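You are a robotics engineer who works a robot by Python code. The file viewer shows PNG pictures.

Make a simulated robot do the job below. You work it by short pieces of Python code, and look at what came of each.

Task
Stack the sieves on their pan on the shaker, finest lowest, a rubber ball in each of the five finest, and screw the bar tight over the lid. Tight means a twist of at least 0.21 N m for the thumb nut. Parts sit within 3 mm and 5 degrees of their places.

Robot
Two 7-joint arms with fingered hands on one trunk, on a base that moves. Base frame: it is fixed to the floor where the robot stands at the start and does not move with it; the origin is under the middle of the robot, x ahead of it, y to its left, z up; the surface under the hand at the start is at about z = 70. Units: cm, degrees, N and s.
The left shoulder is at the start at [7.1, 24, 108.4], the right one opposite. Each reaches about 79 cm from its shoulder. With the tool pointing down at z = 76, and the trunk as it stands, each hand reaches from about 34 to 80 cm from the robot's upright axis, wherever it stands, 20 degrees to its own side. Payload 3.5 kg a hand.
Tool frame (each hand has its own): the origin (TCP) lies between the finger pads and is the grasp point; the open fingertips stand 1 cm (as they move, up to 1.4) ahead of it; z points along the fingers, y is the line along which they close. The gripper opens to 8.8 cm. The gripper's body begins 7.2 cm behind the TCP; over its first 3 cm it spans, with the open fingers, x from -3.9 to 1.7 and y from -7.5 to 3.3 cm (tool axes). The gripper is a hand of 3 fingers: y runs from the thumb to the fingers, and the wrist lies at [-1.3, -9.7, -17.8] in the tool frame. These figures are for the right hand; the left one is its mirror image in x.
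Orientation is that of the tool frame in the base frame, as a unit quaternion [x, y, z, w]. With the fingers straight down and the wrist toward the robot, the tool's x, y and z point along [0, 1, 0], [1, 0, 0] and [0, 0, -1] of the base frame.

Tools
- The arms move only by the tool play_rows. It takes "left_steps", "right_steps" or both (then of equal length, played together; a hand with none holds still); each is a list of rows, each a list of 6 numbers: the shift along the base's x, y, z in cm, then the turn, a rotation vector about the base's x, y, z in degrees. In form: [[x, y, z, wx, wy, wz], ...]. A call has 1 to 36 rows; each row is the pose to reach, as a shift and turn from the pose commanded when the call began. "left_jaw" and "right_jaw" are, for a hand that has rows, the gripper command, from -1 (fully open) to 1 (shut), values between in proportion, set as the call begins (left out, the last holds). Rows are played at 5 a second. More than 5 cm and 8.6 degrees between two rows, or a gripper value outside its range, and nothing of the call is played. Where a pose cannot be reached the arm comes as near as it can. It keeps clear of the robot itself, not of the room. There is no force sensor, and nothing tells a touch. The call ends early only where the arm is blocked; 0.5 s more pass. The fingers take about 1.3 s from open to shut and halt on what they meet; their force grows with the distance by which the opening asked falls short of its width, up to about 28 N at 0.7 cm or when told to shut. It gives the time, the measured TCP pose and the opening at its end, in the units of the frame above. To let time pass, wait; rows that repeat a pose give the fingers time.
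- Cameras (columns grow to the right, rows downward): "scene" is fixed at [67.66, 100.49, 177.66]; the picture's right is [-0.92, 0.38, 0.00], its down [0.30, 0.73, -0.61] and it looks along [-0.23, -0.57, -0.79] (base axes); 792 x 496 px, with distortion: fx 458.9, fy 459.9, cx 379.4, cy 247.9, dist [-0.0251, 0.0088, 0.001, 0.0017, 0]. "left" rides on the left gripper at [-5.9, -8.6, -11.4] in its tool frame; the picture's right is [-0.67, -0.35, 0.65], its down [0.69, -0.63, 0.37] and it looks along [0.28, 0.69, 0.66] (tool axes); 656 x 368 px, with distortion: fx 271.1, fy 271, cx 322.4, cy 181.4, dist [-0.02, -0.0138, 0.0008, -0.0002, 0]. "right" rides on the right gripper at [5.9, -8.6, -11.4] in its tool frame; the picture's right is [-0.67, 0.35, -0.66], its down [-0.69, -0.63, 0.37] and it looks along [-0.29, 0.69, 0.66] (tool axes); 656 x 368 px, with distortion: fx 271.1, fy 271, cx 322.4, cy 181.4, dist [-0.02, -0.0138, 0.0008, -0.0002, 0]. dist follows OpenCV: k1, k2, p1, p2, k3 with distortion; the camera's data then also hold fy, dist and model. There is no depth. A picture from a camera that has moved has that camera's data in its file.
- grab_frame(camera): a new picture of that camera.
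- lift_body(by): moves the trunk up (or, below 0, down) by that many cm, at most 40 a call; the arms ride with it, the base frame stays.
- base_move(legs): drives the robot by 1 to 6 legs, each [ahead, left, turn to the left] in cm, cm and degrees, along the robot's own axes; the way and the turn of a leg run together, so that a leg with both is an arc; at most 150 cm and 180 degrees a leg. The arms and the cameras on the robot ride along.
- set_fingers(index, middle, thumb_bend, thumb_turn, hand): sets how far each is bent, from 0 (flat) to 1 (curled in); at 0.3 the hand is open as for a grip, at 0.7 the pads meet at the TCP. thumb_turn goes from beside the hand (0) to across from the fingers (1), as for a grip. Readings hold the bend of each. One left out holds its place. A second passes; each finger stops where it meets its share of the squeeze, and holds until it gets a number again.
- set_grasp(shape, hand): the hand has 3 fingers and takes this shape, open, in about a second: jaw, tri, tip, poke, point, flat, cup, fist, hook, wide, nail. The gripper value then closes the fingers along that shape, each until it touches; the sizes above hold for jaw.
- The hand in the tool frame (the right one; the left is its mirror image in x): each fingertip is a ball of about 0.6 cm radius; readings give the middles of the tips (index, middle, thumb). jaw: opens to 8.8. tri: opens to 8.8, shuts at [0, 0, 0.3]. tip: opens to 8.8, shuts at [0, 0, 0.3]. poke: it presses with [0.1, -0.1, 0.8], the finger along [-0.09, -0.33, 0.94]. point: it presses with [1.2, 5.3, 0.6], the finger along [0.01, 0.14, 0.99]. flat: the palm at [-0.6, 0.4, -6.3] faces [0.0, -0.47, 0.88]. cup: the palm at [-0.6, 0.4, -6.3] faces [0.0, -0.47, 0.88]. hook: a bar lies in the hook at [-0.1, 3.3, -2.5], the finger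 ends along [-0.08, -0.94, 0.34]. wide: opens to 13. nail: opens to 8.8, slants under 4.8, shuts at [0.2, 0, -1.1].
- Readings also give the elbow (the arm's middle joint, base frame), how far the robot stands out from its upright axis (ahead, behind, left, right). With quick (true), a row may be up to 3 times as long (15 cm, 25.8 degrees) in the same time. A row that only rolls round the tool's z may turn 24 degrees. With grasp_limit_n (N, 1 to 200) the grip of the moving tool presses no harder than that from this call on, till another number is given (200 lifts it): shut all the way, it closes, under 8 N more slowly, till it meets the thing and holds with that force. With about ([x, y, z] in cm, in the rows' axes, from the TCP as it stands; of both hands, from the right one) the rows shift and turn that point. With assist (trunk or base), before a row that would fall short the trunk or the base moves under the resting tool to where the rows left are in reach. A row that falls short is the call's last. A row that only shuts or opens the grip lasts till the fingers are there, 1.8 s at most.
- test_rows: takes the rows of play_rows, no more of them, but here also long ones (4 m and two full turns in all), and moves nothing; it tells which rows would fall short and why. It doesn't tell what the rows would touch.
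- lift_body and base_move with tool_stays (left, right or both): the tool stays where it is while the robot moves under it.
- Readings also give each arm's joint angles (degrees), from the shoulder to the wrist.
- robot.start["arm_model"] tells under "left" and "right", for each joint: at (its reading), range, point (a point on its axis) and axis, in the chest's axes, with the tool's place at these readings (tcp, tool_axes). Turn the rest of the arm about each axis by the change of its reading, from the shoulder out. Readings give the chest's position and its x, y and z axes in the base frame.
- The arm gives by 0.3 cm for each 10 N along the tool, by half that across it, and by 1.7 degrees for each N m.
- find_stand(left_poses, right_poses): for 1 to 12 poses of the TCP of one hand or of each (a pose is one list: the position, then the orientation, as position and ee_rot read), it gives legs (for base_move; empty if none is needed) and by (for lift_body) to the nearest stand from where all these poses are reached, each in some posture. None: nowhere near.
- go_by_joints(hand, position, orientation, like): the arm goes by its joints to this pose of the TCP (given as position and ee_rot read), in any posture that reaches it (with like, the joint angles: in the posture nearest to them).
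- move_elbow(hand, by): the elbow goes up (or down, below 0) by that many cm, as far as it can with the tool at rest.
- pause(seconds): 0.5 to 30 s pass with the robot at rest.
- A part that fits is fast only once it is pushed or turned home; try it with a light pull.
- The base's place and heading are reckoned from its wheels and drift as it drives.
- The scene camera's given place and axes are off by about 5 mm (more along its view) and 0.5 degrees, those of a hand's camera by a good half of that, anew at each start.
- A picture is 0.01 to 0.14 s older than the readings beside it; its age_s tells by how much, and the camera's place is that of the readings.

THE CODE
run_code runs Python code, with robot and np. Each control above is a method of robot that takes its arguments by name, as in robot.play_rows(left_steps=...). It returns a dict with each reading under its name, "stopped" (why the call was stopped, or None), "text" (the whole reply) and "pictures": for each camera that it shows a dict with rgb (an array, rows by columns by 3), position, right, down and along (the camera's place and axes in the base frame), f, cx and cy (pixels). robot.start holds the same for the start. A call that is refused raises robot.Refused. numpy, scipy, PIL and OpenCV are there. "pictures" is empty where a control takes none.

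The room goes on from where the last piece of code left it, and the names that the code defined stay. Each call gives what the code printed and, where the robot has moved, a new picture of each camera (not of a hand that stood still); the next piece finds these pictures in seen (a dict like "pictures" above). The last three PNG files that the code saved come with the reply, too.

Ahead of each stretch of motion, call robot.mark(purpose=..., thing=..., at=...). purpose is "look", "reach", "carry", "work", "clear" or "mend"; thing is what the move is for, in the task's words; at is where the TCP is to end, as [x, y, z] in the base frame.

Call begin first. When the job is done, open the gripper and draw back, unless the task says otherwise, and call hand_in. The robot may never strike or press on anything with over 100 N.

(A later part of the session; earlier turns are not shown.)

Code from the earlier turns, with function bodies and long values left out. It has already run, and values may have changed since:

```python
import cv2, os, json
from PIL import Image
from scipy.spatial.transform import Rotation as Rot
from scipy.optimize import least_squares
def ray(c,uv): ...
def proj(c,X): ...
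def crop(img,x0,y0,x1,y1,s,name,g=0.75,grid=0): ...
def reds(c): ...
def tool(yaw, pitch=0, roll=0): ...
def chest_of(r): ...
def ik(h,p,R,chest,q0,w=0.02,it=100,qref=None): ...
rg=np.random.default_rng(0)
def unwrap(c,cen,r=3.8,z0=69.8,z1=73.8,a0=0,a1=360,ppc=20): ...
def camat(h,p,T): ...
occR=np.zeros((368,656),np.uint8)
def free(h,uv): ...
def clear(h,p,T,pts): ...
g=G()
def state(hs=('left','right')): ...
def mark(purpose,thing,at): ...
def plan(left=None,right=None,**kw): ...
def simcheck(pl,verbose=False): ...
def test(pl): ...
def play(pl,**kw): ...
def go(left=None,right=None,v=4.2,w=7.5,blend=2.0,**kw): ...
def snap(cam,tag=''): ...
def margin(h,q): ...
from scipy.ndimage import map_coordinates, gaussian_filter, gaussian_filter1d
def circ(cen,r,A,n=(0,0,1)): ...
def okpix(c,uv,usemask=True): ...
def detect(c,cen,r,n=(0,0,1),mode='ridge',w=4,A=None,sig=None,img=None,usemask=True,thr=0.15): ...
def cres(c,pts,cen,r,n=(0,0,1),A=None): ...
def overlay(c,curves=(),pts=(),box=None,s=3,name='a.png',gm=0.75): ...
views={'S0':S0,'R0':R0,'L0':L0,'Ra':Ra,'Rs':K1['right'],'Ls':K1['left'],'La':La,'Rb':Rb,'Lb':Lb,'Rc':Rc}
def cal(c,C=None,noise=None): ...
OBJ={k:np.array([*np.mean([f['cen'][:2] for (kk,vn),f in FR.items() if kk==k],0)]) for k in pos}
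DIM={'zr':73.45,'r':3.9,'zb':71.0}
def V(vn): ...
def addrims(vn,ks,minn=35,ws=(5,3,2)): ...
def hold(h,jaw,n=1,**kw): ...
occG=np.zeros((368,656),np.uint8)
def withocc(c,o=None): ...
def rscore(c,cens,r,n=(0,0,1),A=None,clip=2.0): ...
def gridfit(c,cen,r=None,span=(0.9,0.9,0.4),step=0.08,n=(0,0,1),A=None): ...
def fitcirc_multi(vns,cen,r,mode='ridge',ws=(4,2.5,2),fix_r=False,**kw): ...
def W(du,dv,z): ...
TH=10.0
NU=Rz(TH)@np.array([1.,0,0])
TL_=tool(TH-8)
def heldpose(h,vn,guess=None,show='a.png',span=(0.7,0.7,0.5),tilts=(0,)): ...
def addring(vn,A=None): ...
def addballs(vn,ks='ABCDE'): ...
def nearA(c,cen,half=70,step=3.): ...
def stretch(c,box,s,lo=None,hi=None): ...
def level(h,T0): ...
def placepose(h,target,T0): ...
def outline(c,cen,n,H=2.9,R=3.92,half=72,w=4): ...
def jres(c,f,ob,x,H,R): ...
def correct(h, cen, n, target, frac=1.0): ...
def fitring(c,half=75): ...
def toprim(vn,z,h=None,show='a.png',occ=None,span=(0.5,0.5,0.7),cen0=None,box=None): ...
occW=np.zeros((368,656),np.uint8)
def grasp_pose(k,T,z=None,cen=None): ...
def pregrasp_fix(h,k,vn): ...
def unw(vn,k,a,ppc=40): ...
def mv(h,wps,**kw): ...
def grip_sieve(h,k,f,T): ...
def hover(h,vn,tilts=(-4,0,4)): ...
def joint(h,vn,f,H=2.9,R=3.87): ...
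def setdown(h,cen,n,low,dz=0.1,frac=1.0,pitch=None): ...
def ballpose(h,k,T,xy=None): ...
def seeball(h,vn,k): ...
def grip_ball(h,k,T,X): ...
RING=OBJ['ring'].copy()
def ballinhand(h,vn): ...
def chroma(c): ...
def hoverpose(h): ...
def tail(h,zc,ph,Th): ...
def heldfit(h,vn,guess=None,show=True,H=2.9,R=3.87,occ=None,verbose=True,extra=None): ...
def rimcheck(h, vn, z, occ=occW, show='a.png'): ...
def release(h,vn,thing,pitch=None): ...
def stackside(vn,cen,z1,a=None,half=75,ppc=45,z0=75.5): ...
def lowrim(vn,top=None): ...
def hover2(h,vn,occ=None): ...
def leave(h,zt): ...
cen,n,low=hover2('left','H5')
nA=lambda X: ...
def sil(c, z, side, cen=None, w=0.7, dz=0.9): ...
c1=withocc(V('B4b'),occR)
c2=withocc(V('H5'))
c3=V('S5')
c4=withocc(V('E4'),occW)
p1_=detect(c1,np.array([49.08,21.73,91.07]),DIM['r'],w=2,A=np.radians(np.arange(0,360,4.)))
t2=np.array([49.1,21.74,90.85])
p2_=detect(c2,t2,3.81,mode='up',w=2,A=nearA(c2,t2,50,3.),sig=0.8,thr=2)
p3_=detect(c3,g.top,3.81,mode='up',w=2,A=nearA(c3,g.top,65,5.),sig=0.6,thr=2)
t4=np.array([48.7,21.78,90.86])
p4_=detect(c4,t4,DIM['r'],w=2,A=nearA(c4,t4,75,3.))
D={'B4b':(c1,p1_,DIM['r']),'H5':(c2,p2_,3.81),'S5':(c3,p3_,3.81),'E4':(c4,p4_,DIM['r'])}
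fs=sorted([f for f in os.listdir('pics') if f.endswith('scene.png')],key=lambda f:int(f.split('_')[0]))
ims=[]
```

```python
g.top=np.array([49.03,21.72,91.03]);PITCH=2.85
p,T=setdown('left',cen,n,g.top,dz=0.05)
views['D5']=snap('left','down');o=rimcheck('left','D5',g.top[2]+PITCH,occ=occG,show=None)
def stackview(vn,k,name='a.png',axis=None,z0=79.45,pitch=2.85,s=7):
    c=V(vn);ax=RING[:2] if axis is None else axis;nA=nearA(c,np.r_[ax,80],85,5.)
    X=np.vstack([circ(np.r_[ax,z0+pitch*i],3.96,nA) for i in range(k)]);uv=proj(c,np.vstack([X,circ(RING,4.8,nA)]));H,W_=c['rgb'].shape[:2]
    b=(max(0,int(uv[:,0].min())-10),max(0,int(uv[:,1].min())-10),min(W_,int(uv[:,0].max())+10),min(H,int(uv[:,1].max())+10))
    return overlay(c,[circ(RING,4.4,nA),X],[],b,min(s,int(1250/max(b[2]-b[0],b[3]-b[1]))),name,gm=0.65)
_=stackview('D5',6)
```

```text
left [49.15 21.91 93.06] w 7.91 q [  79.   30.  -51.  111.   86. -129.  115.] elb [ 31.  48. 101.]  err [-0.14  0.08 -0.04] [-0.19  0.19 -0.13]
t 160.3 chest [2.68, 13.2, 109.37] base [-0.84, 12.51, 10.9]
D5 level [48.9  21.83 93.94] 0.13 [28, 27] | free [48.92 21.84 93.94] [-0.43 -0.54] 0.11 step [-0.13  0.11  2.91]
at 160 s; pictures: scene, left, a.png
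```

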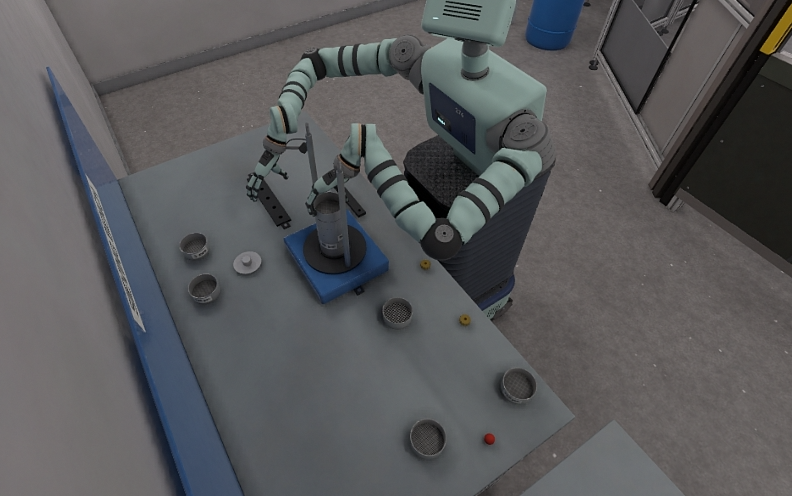

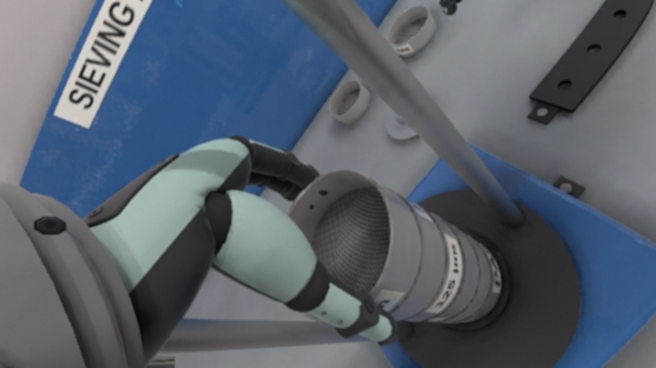

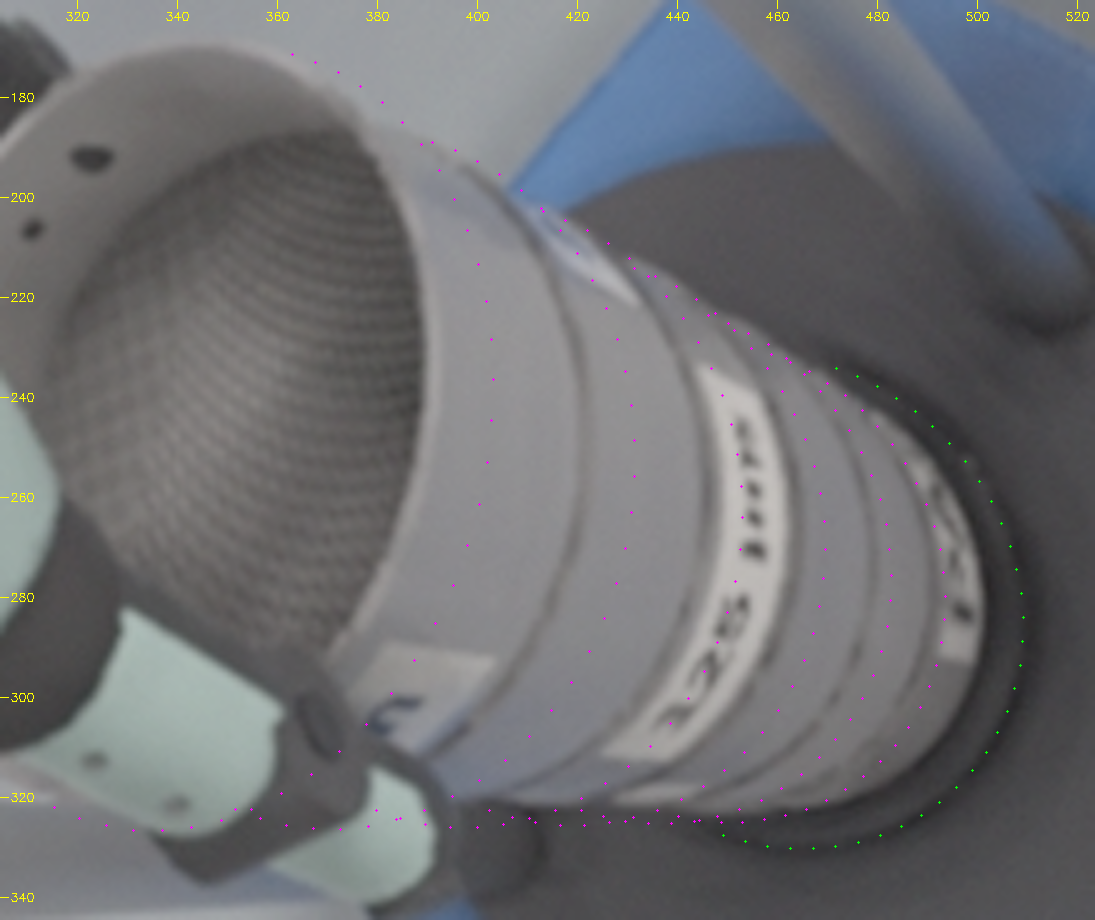

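```python
p,T=g.cmd['left'];mark('mend','stack of sieves',p+[-0.45,-0.15,-0.35])
go(left=[(p+[-0.1,-0.03,-0.15],T,0.15),(p+[-0.45,-0.15,-0.35],T,0.15)],blend=1);state(['left'])
views['D5b']=snap('left','down');o=rimcheck('left','D5b',g.top[2]+PITCH,occ=occG,show=None)
_=stackview('D5b',6)
c=cal(snap('scene'));print([(round(float(sil(c,78.1+2.86*i,-1)[1]),2)) for i in range(6)])
```

```text
left [48.74 21.66 92.96] w 6.99 q [  79.   30.  -52.  112.   86. -129.  116.] elb [ 31.  48. 101.]  err [-0.1  -0.02  0.21] [-0.03  0.03 -0.13]
t 161.6 chest [2.65, 13.22, 109.38] base [-0.84, 12.51, 10.9]
D5b level [48.54 21.71 93.79] 0.15 [30, 26] | free [48.56 21.73 93.78] [-0.18 -0.61] 0.15 step [-0.49 -0.01  2.76]
[0.0, 0.22, 0.18, -0.28, -0.07, 0.5]
at 162 s; pictures: scene, left, a.png
```

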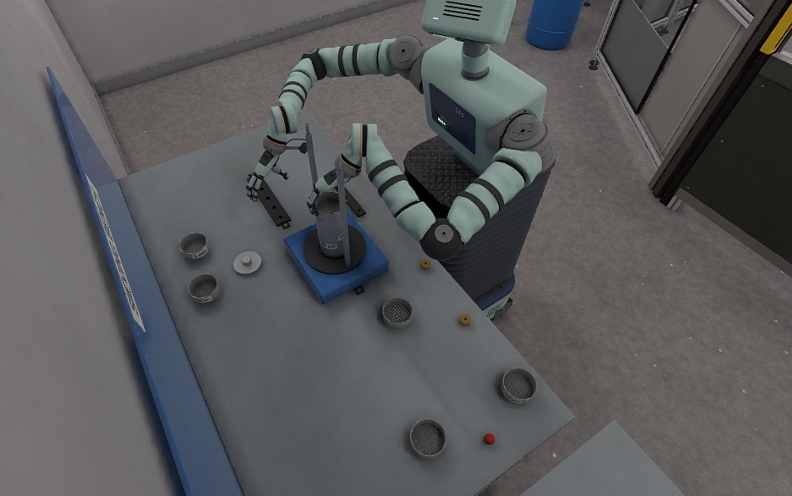

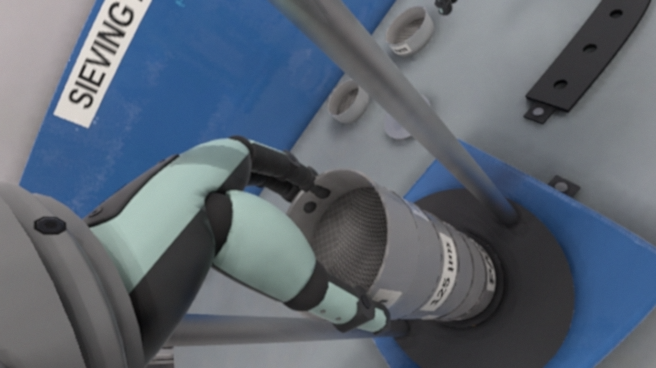

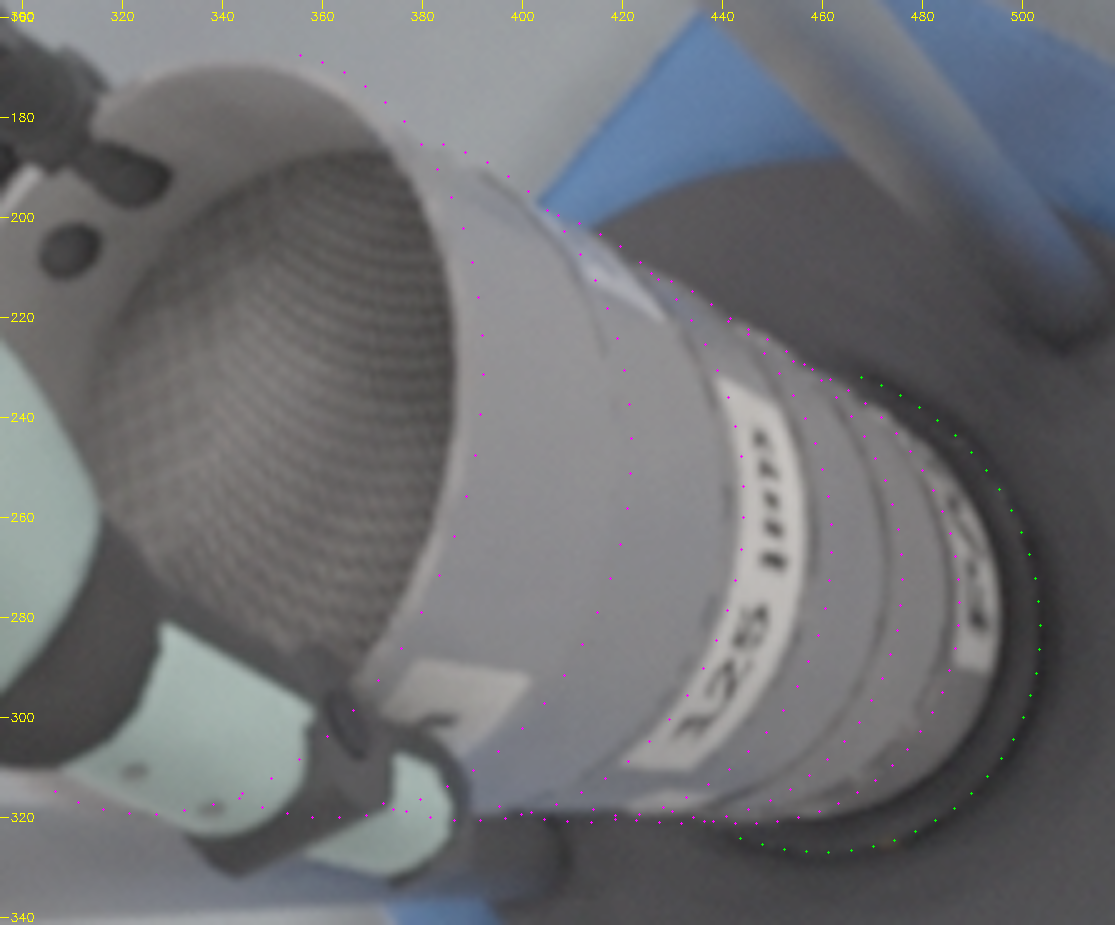

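```python
g.top=np.array([48.6,21.7,90.93])
ok,o=release('left','E5','355 µm sieve');_=stackview('E5',6,'b.png')
assert ok
g.top=np.r_[o[0][0][:2]*0.6+0.4*g.top[:2],93.8];zt=g.top[2]
TE=tool(TH+22);pe=ballpose('left','E',TE)
pl=plan(left=leave('left',zt)+[(W(-9.6,12.5,89),tool(TH-16)),(W(-3,24,85),TL_),(W(-2,45,82),tool(TH+8)),(pe+[0,0,7],TE,2.5)],v=4.4);simcheck(pl,True);print(test(pl))
```

```text
left w 10.6 [[-0.52, 5.78, -0.36], [0.97, 5.92, -0.16], [0.01, -5.94, -0.31]] [0.25, 0.24, 0.0, 1.0] t 163.1
E5 level [48.72 21.74 93.78] 0.14 [30, 22] | free [48.84 21.79 93.63] [-1.    0.04] 0.12 step [0.12 0.04 2.85]
ok True
[48.8 21.7 93.3] [  79.   30.  -51.  111.   86. -129.  115.] [ 31.  48. 101.] [ 2.6 92.1] 0.0
[48.8 21.7 95. ] [  82.   31.  -51.  111.   89. -131.  117.] [ 32.  48. 103.] [ 2.7 93.8] 0.0
[47.3 21.5 96.7] [  84.   32.  -51.  114.   95. -134.  122.] [ 32.  48. 104.] [ 3.3 95.4] 0.0
[43.9 21.2 97.1] [  87.   34.  -53.  121.  102. -136.  132.] [ 32.  49. 106.] [ 4.2 95.8] 0.0
[40.3 22.1 96.4] [  86.   38.  -55.  130.  105. -137.  138.] [ 31.  51. 106.] [ 4.6 95.1] 0.0
[38.1 24.6 94.8] [  80.   43.  -53.  137.  103. -136.  136.] [ 29.  54. 104.] [ 3.5 93.5] 0.0
[37.1 28.  92.4] [  69.   47.  -47.  142.   96. -133.  125.] [ 25.  57. 100.] [ 2.7 91.1] 0.0
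[37.2 31.3 90. ] [  56.   50.  -40.  142.   87. -126.  109.] [21. 59. 97.] [ 2.7 88.7] 0.0
[38.  35.1 88.1] [  46.   53.  -32.  141.   80. -118.   96.] [17. 61. 95.] [ 4.3 86.8] 0.0
[39.4 39.  86.8] [  39.   56.  -26.  136.   76. -110.   86.] [13. 62. 95.] [ 7.4 85.5] 0.0
[40.6 42.8 85.7] [  35.   58.  -22.  132.   74. -103.   78.] [11. 63. 94.] [11.1 84.4] 0.0
[41.1 46.9 84.7] [ 29.  61. -17. 128.  72. -96.  72.] [ 9. 64. 95.] [14.6 83.4] 0.0
[40.7 51.  84.1] [ 24.  64. -12. 125.  72. -91.  67.] [ 6. 64. 96.] [17.1 82.8] 0.0
[40.1 55.3 83.5] [ 18.  66.  -7. 121.  72. -85.  63.] [ 4. 65. 96.] [20.1 82.2] 0.0
[39.6 59.4 82.9] [ 14.  67.  -2. 117.  72. -81.  58.] [ 2. 65. 97.] [23.2 81.6] 0.0
[39.  63.6 82.3] [ 11.  68.   1. 112.  72. -77.  53.] [ 1. 65. 97.] [26.5 81. ] 0.0
[38.4 66.9 81.7] [  8.  68.   4. 107.  73. -74.  49.] [ 0. 65. 98.] [29.3 80.4] 0.0
[37.7 69.2 81.3] [  7.  68.   6. 104.  73. -72.  47.] [-0. 65. 98.] [31.3 80. ] 0.0
[37.  71.5 80.8] [  6.  68.   7. 101.  74. -70.  44.] [-1. 65. 98.] [33.5 79.5] 0.0
[36.4 73.8 80.4] [  5.  68.   8.  97.  74. -69.  41.] [-1. 65. 98.] [35.5 79.1] 0.0
[35.7 76.1 79.9] [  5.  68.   9.  93.  75. -67.  38.] [-1. 65. 98.] [37.6 78.6] 0.0
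[35.  78.4 79.4] [  5.  68.  10.  89.  75. -65.  35.] [-1. 65. 98.] [39.7 78.1] 0.0
[34.3 80.7 79. ] [  6.  68.  11.  84.  76. -64.  32.] [-1. 65. 97.] [41.5 77.7] 0.0
[33.9 82.3 78.6] [  6.  68.  11.  81.  77. -63.  29.] [-1. 65. 97.] [41.4 77.3] 0.0
[33.7 82.9 78.5] [  7.  67.  11.  79.  77. -63.  29.] [-1. 65. 97.] [41.4 77.2] 0.0
left rows 25 post clr 2.6@0 zmin 77.2 err 0.0 margin 2 q [  7.  67.  11.  79.  77. -63.  29.] elb [-1. 65. 97.]
True
at 163 s; pictures: scene, left, a.png, b.png
```

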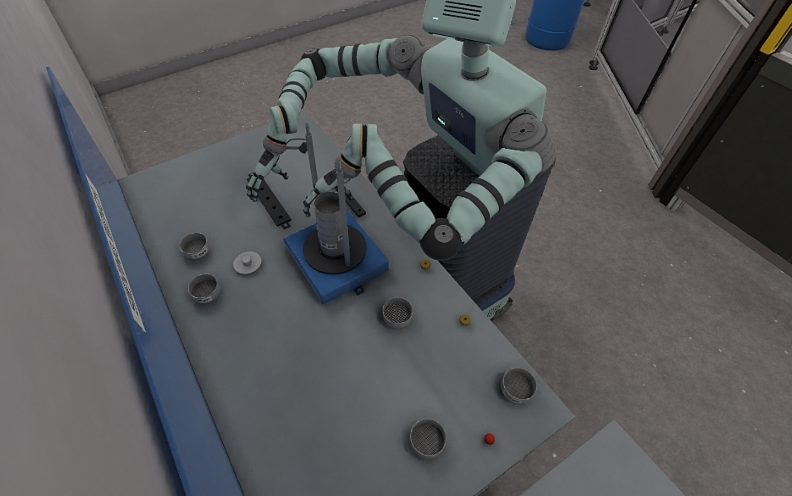

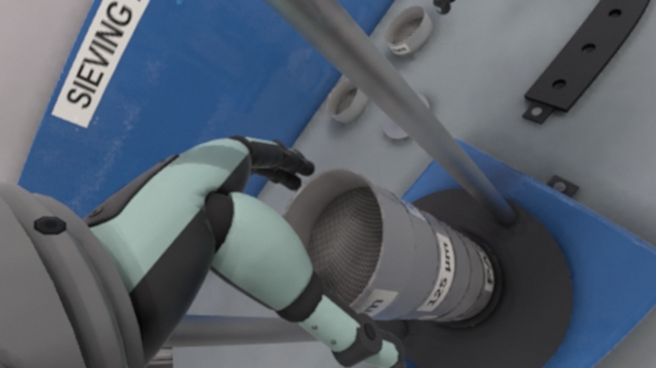

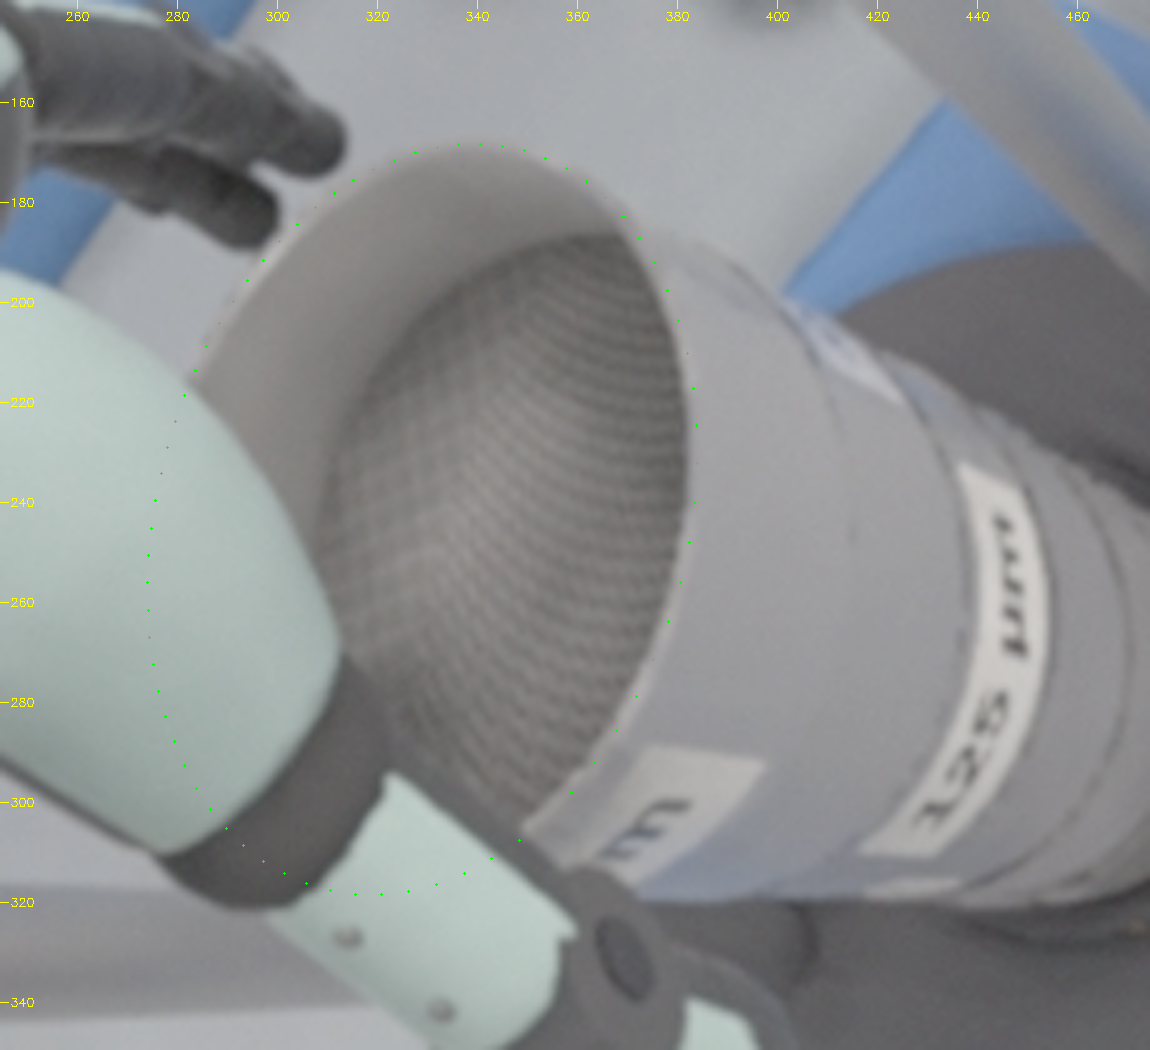

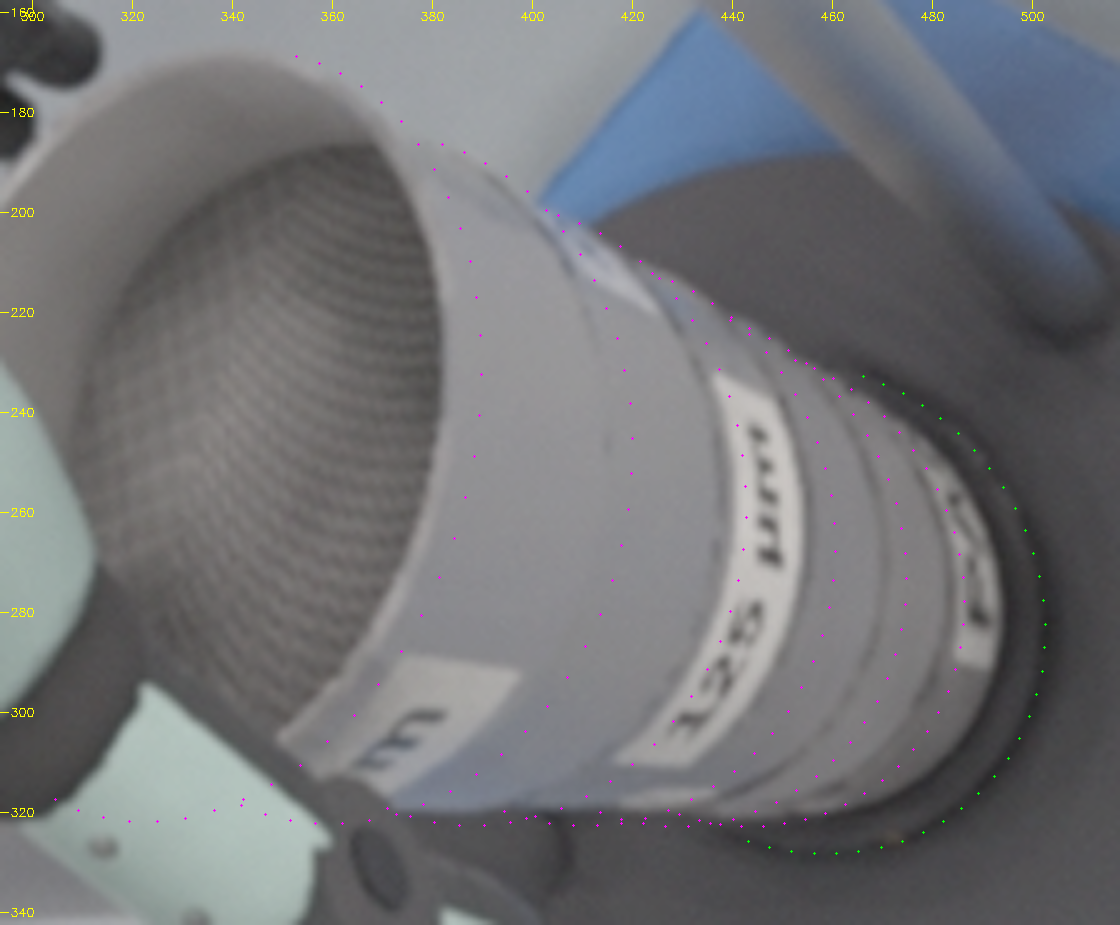

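```python
mark('reach','rubber ball',pe)
play(pl);X=seeball('left','L_E','E');addrims('L_E',['S10'])
pe=grip_ball('left','E',TE,X);assert 1.1<g.last['left_width']<2.6
pb=np.r_[g.top[:2],zt-0.55]-0.35*NU
mark('carry','rubber ball',pb)
mv('left',[(pe+[0,0,5],None,2.5),(pe+[2,-8,9],None),(W(-2,42,83),tool(TH+6)),(W(-3,24,86),TL_),(W(-9,13,89.5),tool(TH-16)),(W(-10.2,7,zt+0.5),tool(TH-12)),(W(-7.5,1,zt+4),TL_),(pb+[0,0,4.3],TL_),(pb,TL_,1.5)],v=4.4);state(['left']);print(g.last['left_fingertips'])
b=ballinhand('left','B5');o=rimcheck('left','B5',zt,occ=occG)
```

```text
E seen [33.62 82.9  71.19] expected [33.63 82.95] rad 1.15
L_E S10 [46.73 77.86 73.37] 88 0.26
5.14 [[-0.55, 3.0, 0.44], [0.97, 2.94, 0.26], [0.0, -3.23, 0.27]]
left w 1.4 [[-0.53, 1.27, 0.34], [0.83, 1.29, 0.43], [-0.01, -1.92, 0.29]] [0.64, 0.63, 0.61, 1.0] t 172.7
left [33.63 82.73 71.51] w 1.4 q [  8.  62.   5.  73.  72. -54.  23.] elb [-0. 64. 95.]  err [-0.06 -0.09 -0.01] [-0.2   0.11 -0.31]
t 172.7 chest [2.66, 13.39, 109.22] base [-0.84, 12.51, 10.9]
left rows 25 post clr 2.1@16 zmin 70.8 err 0.0 margin 2 q [  77.   29.  -48.  112.   86. -131.  116.] elb [ 31.  48. 100.]
left [48.37 21.75 93.07] w 1.49 q [  78.   30.  -50.  113.   87. -129.  116.] elb [ 31.  49. 101.]  err [ 0.04  0.09 -0.18] [ 0.16 -0.16 -0.22]
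t 178.8 chest [2.79, 13.2, 109.37] base [-0.84, 12.51, 10.9]
[[-0.51, 1.02, 0.38], [1.08, 1.16, 0.28], [0.06, -1.82, 0.24]]
ball px [335.69 241.02] 1064 expected [337.84 239.9 ]
B5 level [48.61 21.71 93.96] 0.16 [31, 16] | free [49.07 21.8  93.2 ] [-1.96  4.21] 0.09 step [-0.06 -0.02  0.16]
at 179 s; pictures: scene, left, a.png
```

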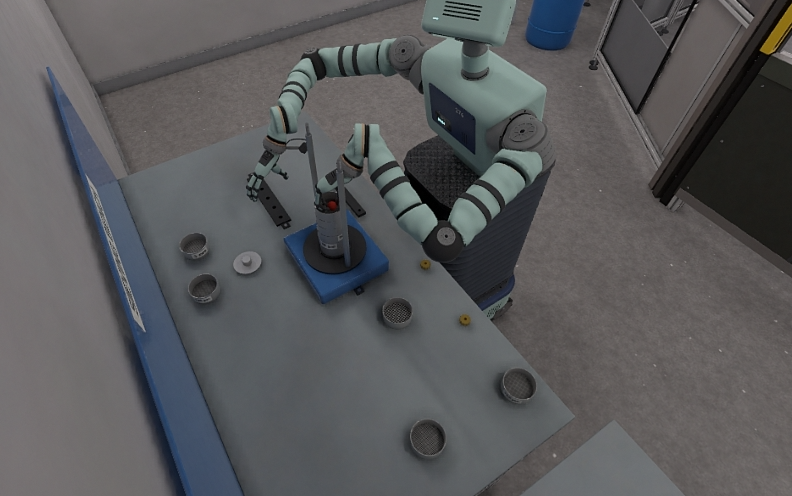

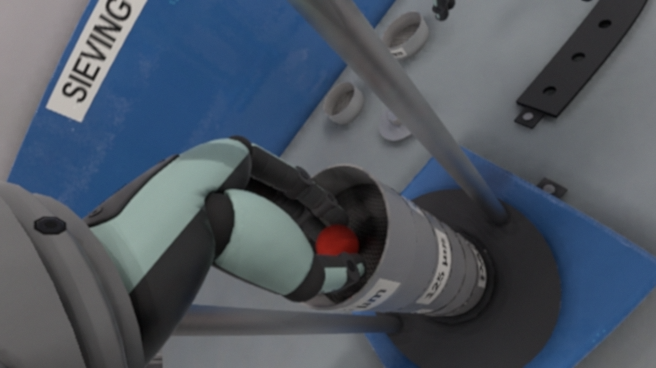

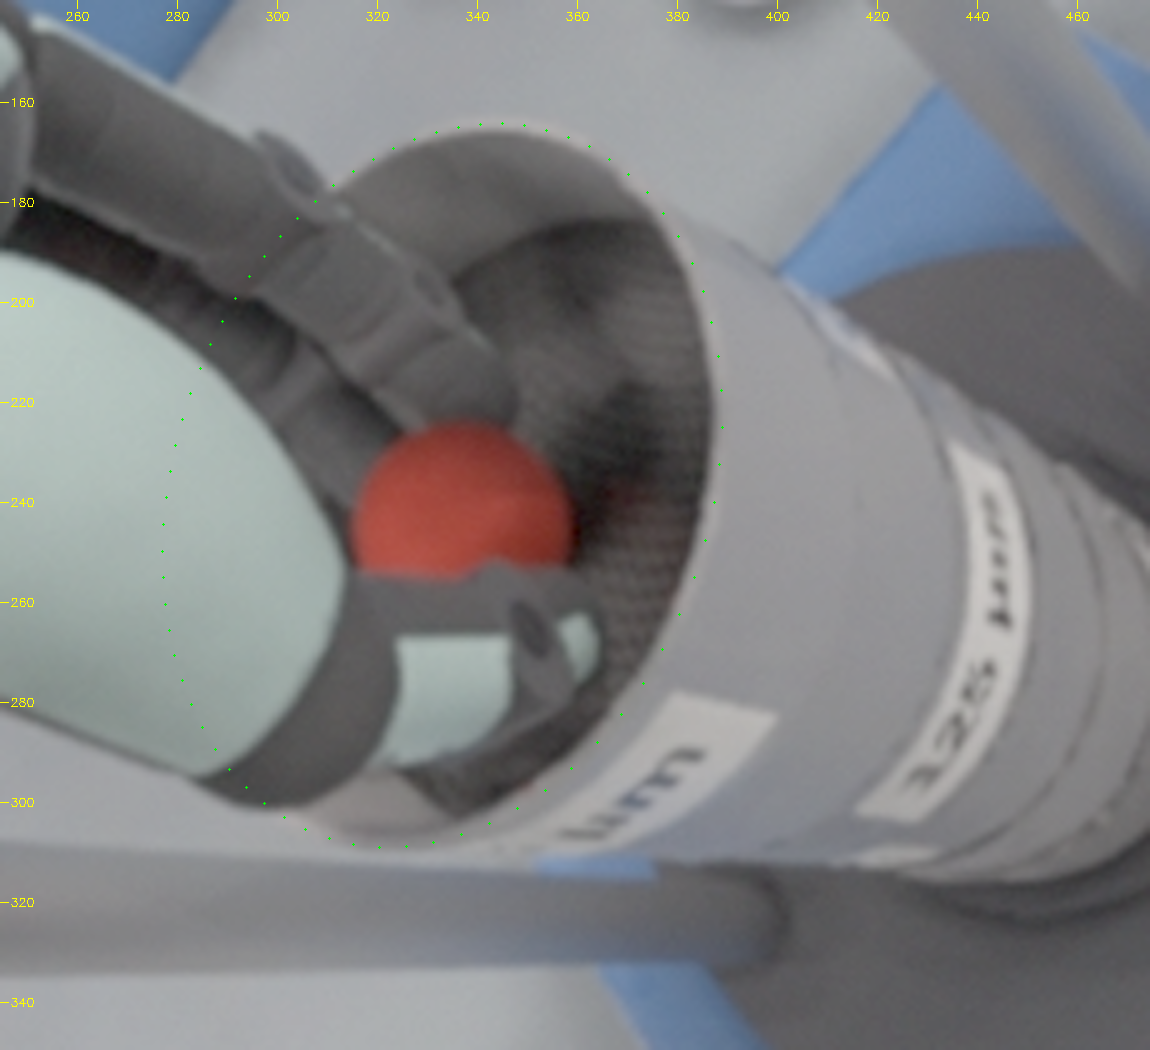

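```python
mark('clear','rubber ball',pb+[0,0,4]);hold('left',0.55)
mv('left',[(pb+[0,0,4.2],None,2.0),(W(-8,1,zt+3.6),TL_),(W(-10.3,6.5,zt+1),tool(TH-12))],v=3.8)
views['B5b']=snap('left','ball in');print(reds(V('B5b')));o=rimcheck('left','B5b',zt,occ=occR,show=None)
_=stackview('B5b',6,'a.png')
# average several scene frames of the two unread labels
fs=sorted([f for f in os.listdir('pics') if f.endswith('scene.png')],key=lambda f:int(f.split('_')[0]))
allS=np.array([np.array(Image.open('pics/'+f_).convert('RGB')) for f_ in fs]).astype(float);Sm=np.median(allS,0);print(len(fs))
cm=dict(V('S0'));cm['rgb']=Sm.astype(np.uint8)
Image.fromarray(np.hstack([stretch(cm,(497,362,540,408),16),np.pad(stretch(cm,(183,268,223,308),16),((0,96),(0,0),(0,0)))])).save('b.png')
```

```text
left w 2.82 [[-0.51, 2.15, 0.36], [1.07, 2.02, 0.37], [0.04, -2.18, 0.32]] [0.57, 0.57, 0.58, 1.0] t 180.3
left rows 8 post clr 2.3@0 zmin 92.4 err 0.0 margin 4 q [  78.   46.  -50.  140.  103. -135.  133.] elb [ 28.  55. 104.]
[(array([331.18, 111.91]), np.int32(545))]
B5b level [48.75 21.65 93.95] 0.28 [47, 60] | free [48.98 21.66 93.81] [-1.03 -0.15] 0.12 step [ 0.07 -0.07  0.15]
49
at 182 s; pictures: scene, left, a.png, b.png
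```

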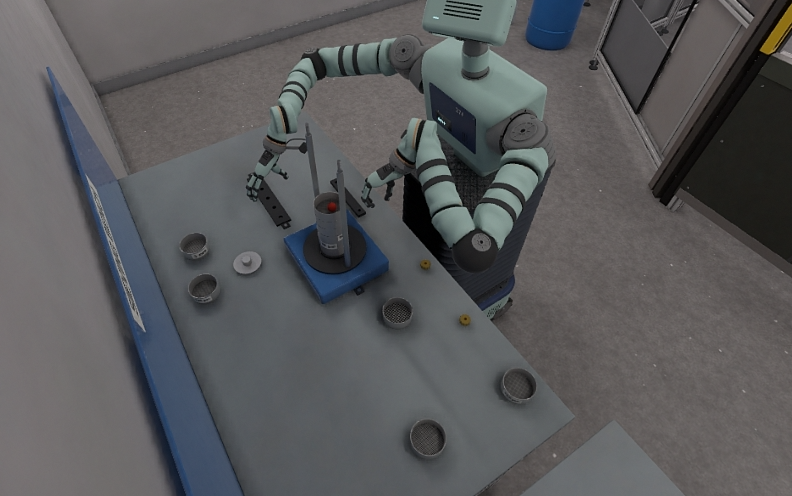

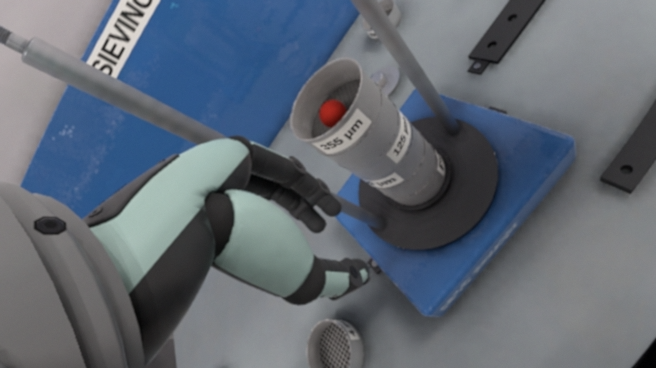

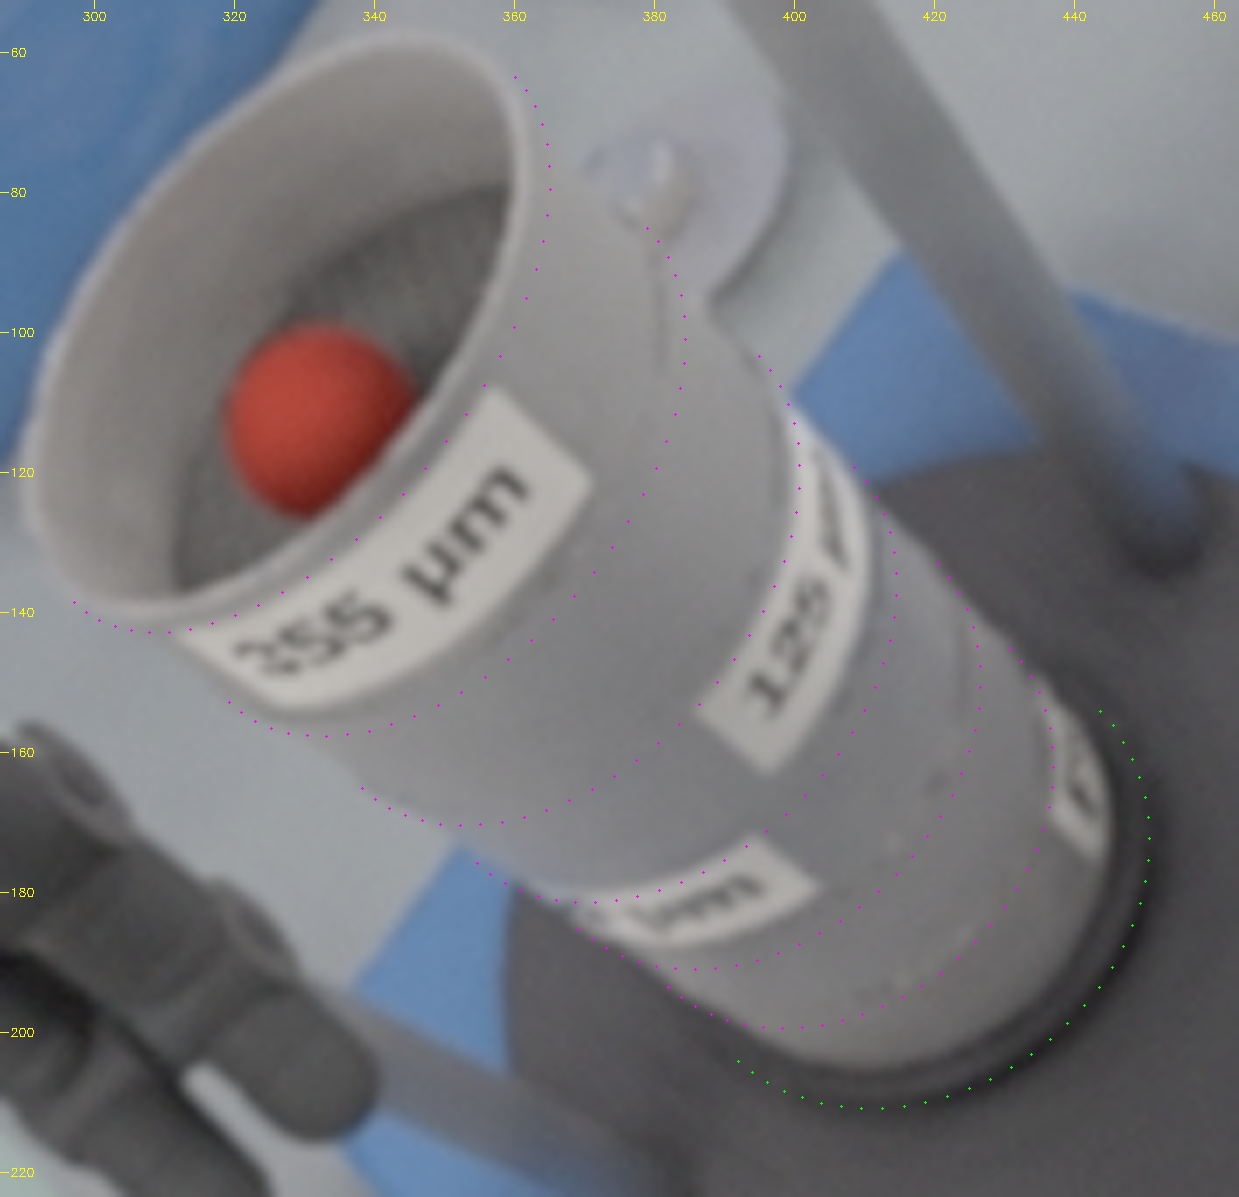

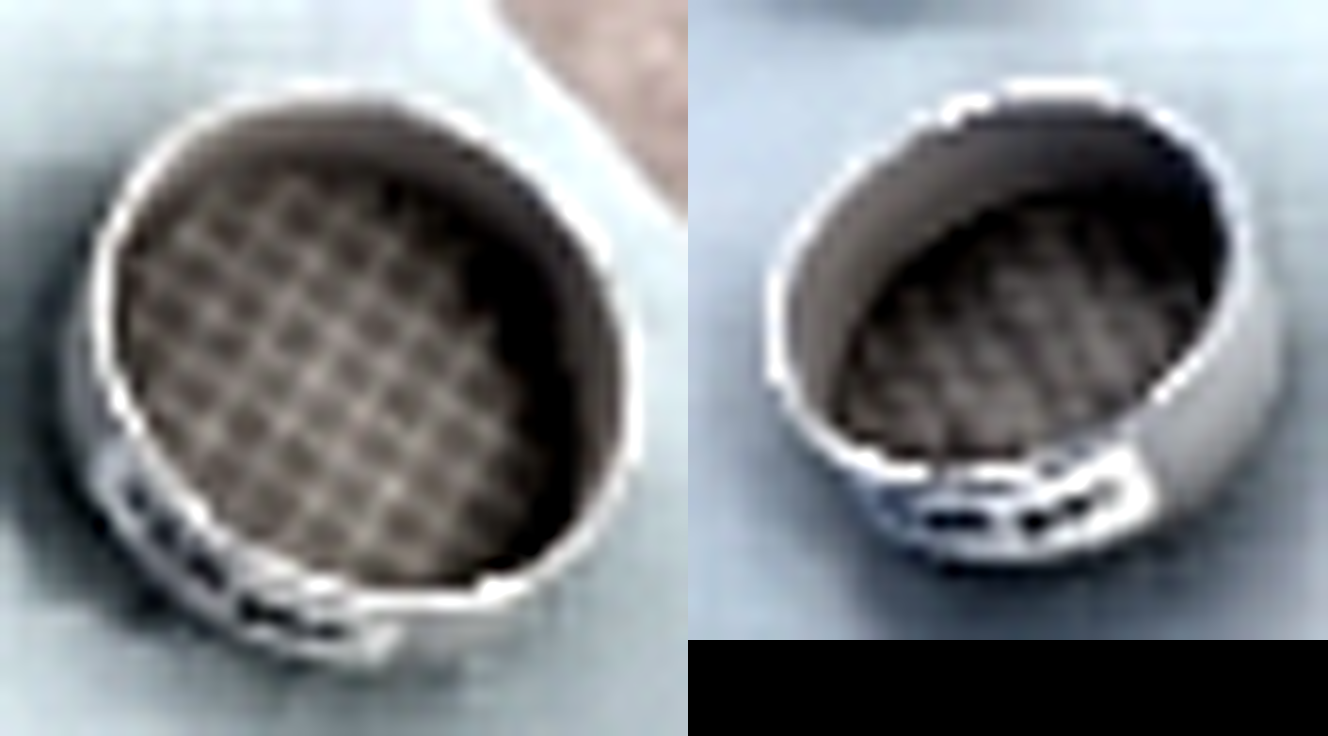

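```python
ppc=40
u=unwrap(V('Rb'),OBJ['S2'],r=3.96,z0=70.6,z1=73.6,a0=-200,a1=-95,ppc=ppc).astype(float).mean(2)
ys,xs=np.where(u>0.5*(np.percentile(u,90)+np.percentile(u,35)));
prof=(u>115).mean(0);print(u.shape,np.where(prof>0.3)[0][[0,-1]],np.where((u>115).mean(1)>0.3)[0][[0,-1]])
Image.fromarray(cv2.resize(u.astype(np.uint8),None,fx=4,fy=4)).save('a.png')
```

```text
(120, 290) [151 249] [22 83]
at 182 s; pictures: a.png
```

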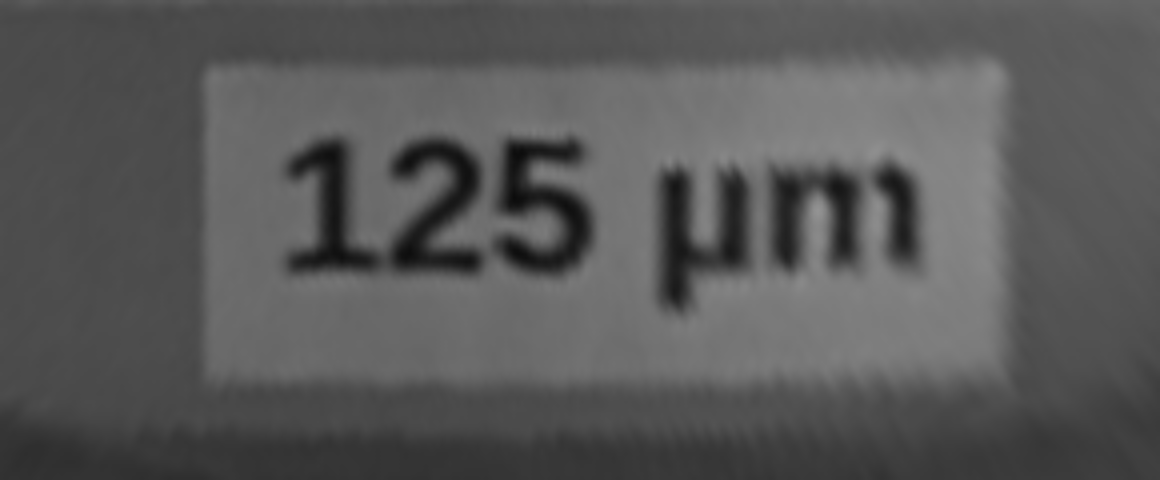

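```python
def glyph(im,ch,x):
    L=lambda pts,t=26:cv2.polylines(im,[np.array([(x+a,b) for a,b in pts],np.int32)],False,1.0,t)
    E=lambda cx,cy,ax,ay,a0=0,a1=360,t=25:cv2.ellipse(im,(int(x+cx),cy),(ax,ay),0,a0,a1,1.0,t)
    if ch=='0':E(54,207,33,56)
    if ch=='1':L([(60,150),(60,262)],27);L([(22,263),(95,263)],19);L([(22,170),(55,150)],19)
    if ch=='2':E(54,180,32,29,185,380);L([(82,193),(22,260)]);L([(20,262),(90,262)],21)
    if ch=='3':E(52,177,31,26,190,450,23);E(52,234,35,29,270,530,23)
    if ch=='5':L([(88,150),(30,150)],20);L([(29,152),(25,205)],23);E(54,229,35,34,230,525,24)
    if ch=='6':E(56,229,32,34);E(58,207,36,56,150,320)
    if ch=='7':L([(18,151),(90,151)],22);L([(86,158),(58,210),(47,262)],27)
    if ch=='8':E(54,176,29,26,t=23);E(54,234,34,30,t=23)
    if ch=='4':L([(76,150),(76,262)]);L([(14,236),(98,236)],19);L([(66,150),(14,230)],19)
def label(txt):
    im=np.zeros((480,1160),np.float32)
    for i,ch in enumerate(txt):glyph(im,ch,275+108*i)
    for x0,y0,y1 in [(677,180,300),(738,180,262),(788,180,262),(847,190,262),(908,190,262)]:cv2.line(im,(x0,y0),(x0,y1),1.0,26)
    cv2.line(im,(685,262),(730,260),1.0,19);cv2.line(im,(800,180),(900,180),1.0,19)
    lab=np.zeros_like(im);lab[65:385,205:1005]=1;return im,lab
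def labfit(c,k,a0,txt):
    ink,lab=label(txt);cen=OBJ[k];im=c['rgb'].astype(float).mean(2)
    ink=cv2.GaussianBlur(ink,(0,0),4);
    def geo(a,dz,dr):
        X=circ([*cen,72.19+dz],3.96,np.radians(a+np.linspace(-36,36,15)));return X
    uv=proj(c,geo(a0,0,0));x0,y0=(uv.min(0)-6).astype(int);x1,y1=(uv.max(0)+7).astype(int);S=6
    U,Vv=np.meshgrid(x0+(np.arange((x1-x0)*S)+0.5)/S-0.5,y0+(np.arange((y1-y0)*S)+0.5)/S-0.5)
    d=ray(c,np.c_[U.ravel(),Vv.ravel()]);o=c['position'];A=d[:,0]**2+d[:,1]**2;f=o[:2]-cen;B=2*d[:,:2]@f;Dd=B*B-4*A*(f@f-3.96**2);t=(-B-np.sqrt(np.maximum(Dd,0)))/(2*A);X=o+t[:,None]*d
    az=np.degrees(np.arctan2(X[:,1]-cen[1],X[:,0]-cen[0])).reshape(U.shape);zz=X[:,2].reshape(U.shape);hit=(Dd>0).reshape(U.shape);obs=im[y0:y1,x0:x1]
    ds=lambda a,sg:gaussian_filter(a.astype(float),sg*S).reshape(y1-y0,S,x1-x0,S).mean((1,3))
    m=ds(hit&(np.abs(az-a0)<40)&(np.abs(zz-72.25)<0.95),0.01)>0.8;azp=ds(az-a0,0.01)/40
    def res(x):
        tx=605+np.radians(az-a0-x[0])*3.96*160;ty=225-(zz-72.19-x[1])*160
        I=ds(map_coordinates(ink,[ty,tx],order=1)*hit,abs(x[2]));Lb_=ds(map_coordinates(lab,[ty,tx],order=1)*hit,abs(x[2]))
        M=np.stack([np.ones_like(I),azp,azp**2,I,Lb_,I*azp],-1)[m];co=np.linalg.lstsq(M,obs[m],rcond=None)[0];return M@co-obs[m]
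    b=min([least_squares(res,[da,0,0.45],x_scale=[2,0.1,0.1],diff_step=None,jac='3-point',method='trf',max_nfev=15) for da in (-6,0.1,6)],key=lambda s:s.cost)
    return np.sqrt(np.mean(b.fun**2)),b.x,m.sum()
cm['rgb']=Sm
for k,a0 in [('S9',29),('S4',60)]:
    print(k)
    for txt in ['710','500','180','600','850','425']:
        r_=labfit(cm,k,a0,txt);print('  ',txt,round(r_[0],2),r_[1],r_[2])
```

```text
S9
   710 4.98 [ 1.33 -0.07  0.35] 67
   500 5.15 [ 1.54 -0.05  0.34] 67
   180 5.02 [ 1.46 -0.07  0.32] 67
   600 5.19 [ 1.55 -0.05  0.33] 67
   850 5.03 [ 1.55 -0.05  0.32] 67
   425 4.91 [ 1.45 -0.05  0.29] 67
S4
   710 6.1 [10.73 -0.12  0.5 ] 50
   500 6.25 [11.1  -0.12  0.45] 50
   180 6.37 [11.21 -0.12  0.42] 50
   600 6.34 [10.94 -0.12  0.45] 50
   850 6.38 [10.96 -0.12  0.45] 50
   425 6.46 [11.1  -0.12  0.44] 50
at 182 s; pictures: none, as the robot has not moved
```

```python
def labres2(h,p,T,k,azs):
    c=camat(h,p,T);a=np.radians(np.array([azs[0],azs[0]+1,azs[1],azs[1]+1]));o=OBJ[k]
    X=np.c_[o[0]+3.96*np.cos(a),o[1]+3.96*np.sin(a),np.full(4,72.3)];X=np.r_[X,X[[0,2]]+[0,0,0.069]]
    Xc=(X-c['position'])@np.array([c['right'],c['down'],c['along']]).T
    if (Xc[:,2]<0.55*np.linalg.norm(Xc,axis=1)).any():return 0
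    v=c['position']-X[:4]
    if ((v[:,0]*np.cos(a)+v[:,1]*np.sin(a))<0).any():return 0
    uv=proj(c,X)
    if not free(h,uv).all():return 0
    return min(np.linalg.svd(np.c_[uv[2*i+1]-uv[2*i],uv[4+i]-uv[2*i]]/0.069)[1][1] for i in range(2))
out=[]
for i in range(25000):
    p=rg.uniform([14,62,78],[36,92,86]);y=rg.uniform(10,125);pi,ro=rg.uniform(-30,30),rg.uniform(-10,40)
    s_=labres2('left',p,tool(y,pi,ro),'S9',(1,18))
    if s_>6:out.append((np.degrees(Rot.from_matrix(tool(y,pi,ro)@tool(20).T).magnitude()),s_,p,y,pi,ro))
out.sort(key=lambda a:a[0]);print(len(out));k=0
for o in out:
    T=tool(*o[3:6]);q,e,pts=ik('left',o[2],T,chest_of(g.last),[30,70,-20,90,80,-80,80],it=40);cl=clear('left',o[2],T,pts)
    if e<0.1 and margin('left',q)>10 and cl[1]>76:
        print(round(o[0]),round(o[1],1),o[2].round(),np.round(o[3:6]),q.round(),pts[3].round(),np.round(cl,1));k+=1
        if k>11:break
```

```text
1308
17 6.5 [36. 85. 82.] [23. 16.  5.] [ 34.  76. -14.  58.  96. -81.  16.] [  8.  67. 103.] [39.1 79.8]
19 7.3 [36. 87. 81.] [26. 17.  6.] [ 41.  73. -17.  48.  93. -81.  13.] [ 10.  66. 103.] [38.5 78.5]
23 7.8 [36. 88. 80.] [27. 22.  3.] [ 56.  67. -20.  24.  92. -84.   2.] [ 16.  64. 103.] [36.6 77.1]
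24 6.2 [31. 85. 78.] [37.  4. 17.] [ 10.  84. -13.  83.  67. -61.  50.] [  1.  67. 105.] [41.1 76.9]
26 6.7 [34. 88. 82.] [30. 23. 10.] [ 45.  73. -20.  44.  92. -87.  16.] [ 12.  66. 103.] [38.2 78.7]
26 6.8 [35. 82. 81.] [20. 23. 12.] [ 36.  75. -20.  63.  93. -87.  20.] [  9.  66. 103.] [38.9 77.5]
27 8.1 [32. 85. 79.] [39. 16. 15.] [ 26.  79. -18.  69.  84. -77.  39.] [  5.  67. 103.] [39.9 76.2]
27 8.0 [36. 86. 82.] [26. 24. 14.] [ 47.  72. -22.  47.  89. -89.  15.] [ 13.  66. 103.] [37.9 78.8]
29 6.4 [34. 84. 83.] [33. 19. 20.] [ 34.  80. -21.  71.  85. -88.  37.] [  7.  67. 104.] [39.3 80.4]
31 6.5 [35. 85. 85.] [33. 21. 20.] [ 41.  78. -22.  63.  87. -93.  32.] [  9.  67. 104.] [38.7 81.5]
31 6.1 [35. 87. 83.] [13. 28. 10.] [ 56.  69. -22.  32.  93. -93.  -6.] [ 16.  65. 104.] [36.9 79.2]
31 7.0 [32. 87. 82.] [44. 16. 16.] [ 32.  80. -19.  64.  86. -85.  42.] [  7.  67. 104.] [39.5 79.7]
at 182 s; pictures: none, as the robot has not moved
```

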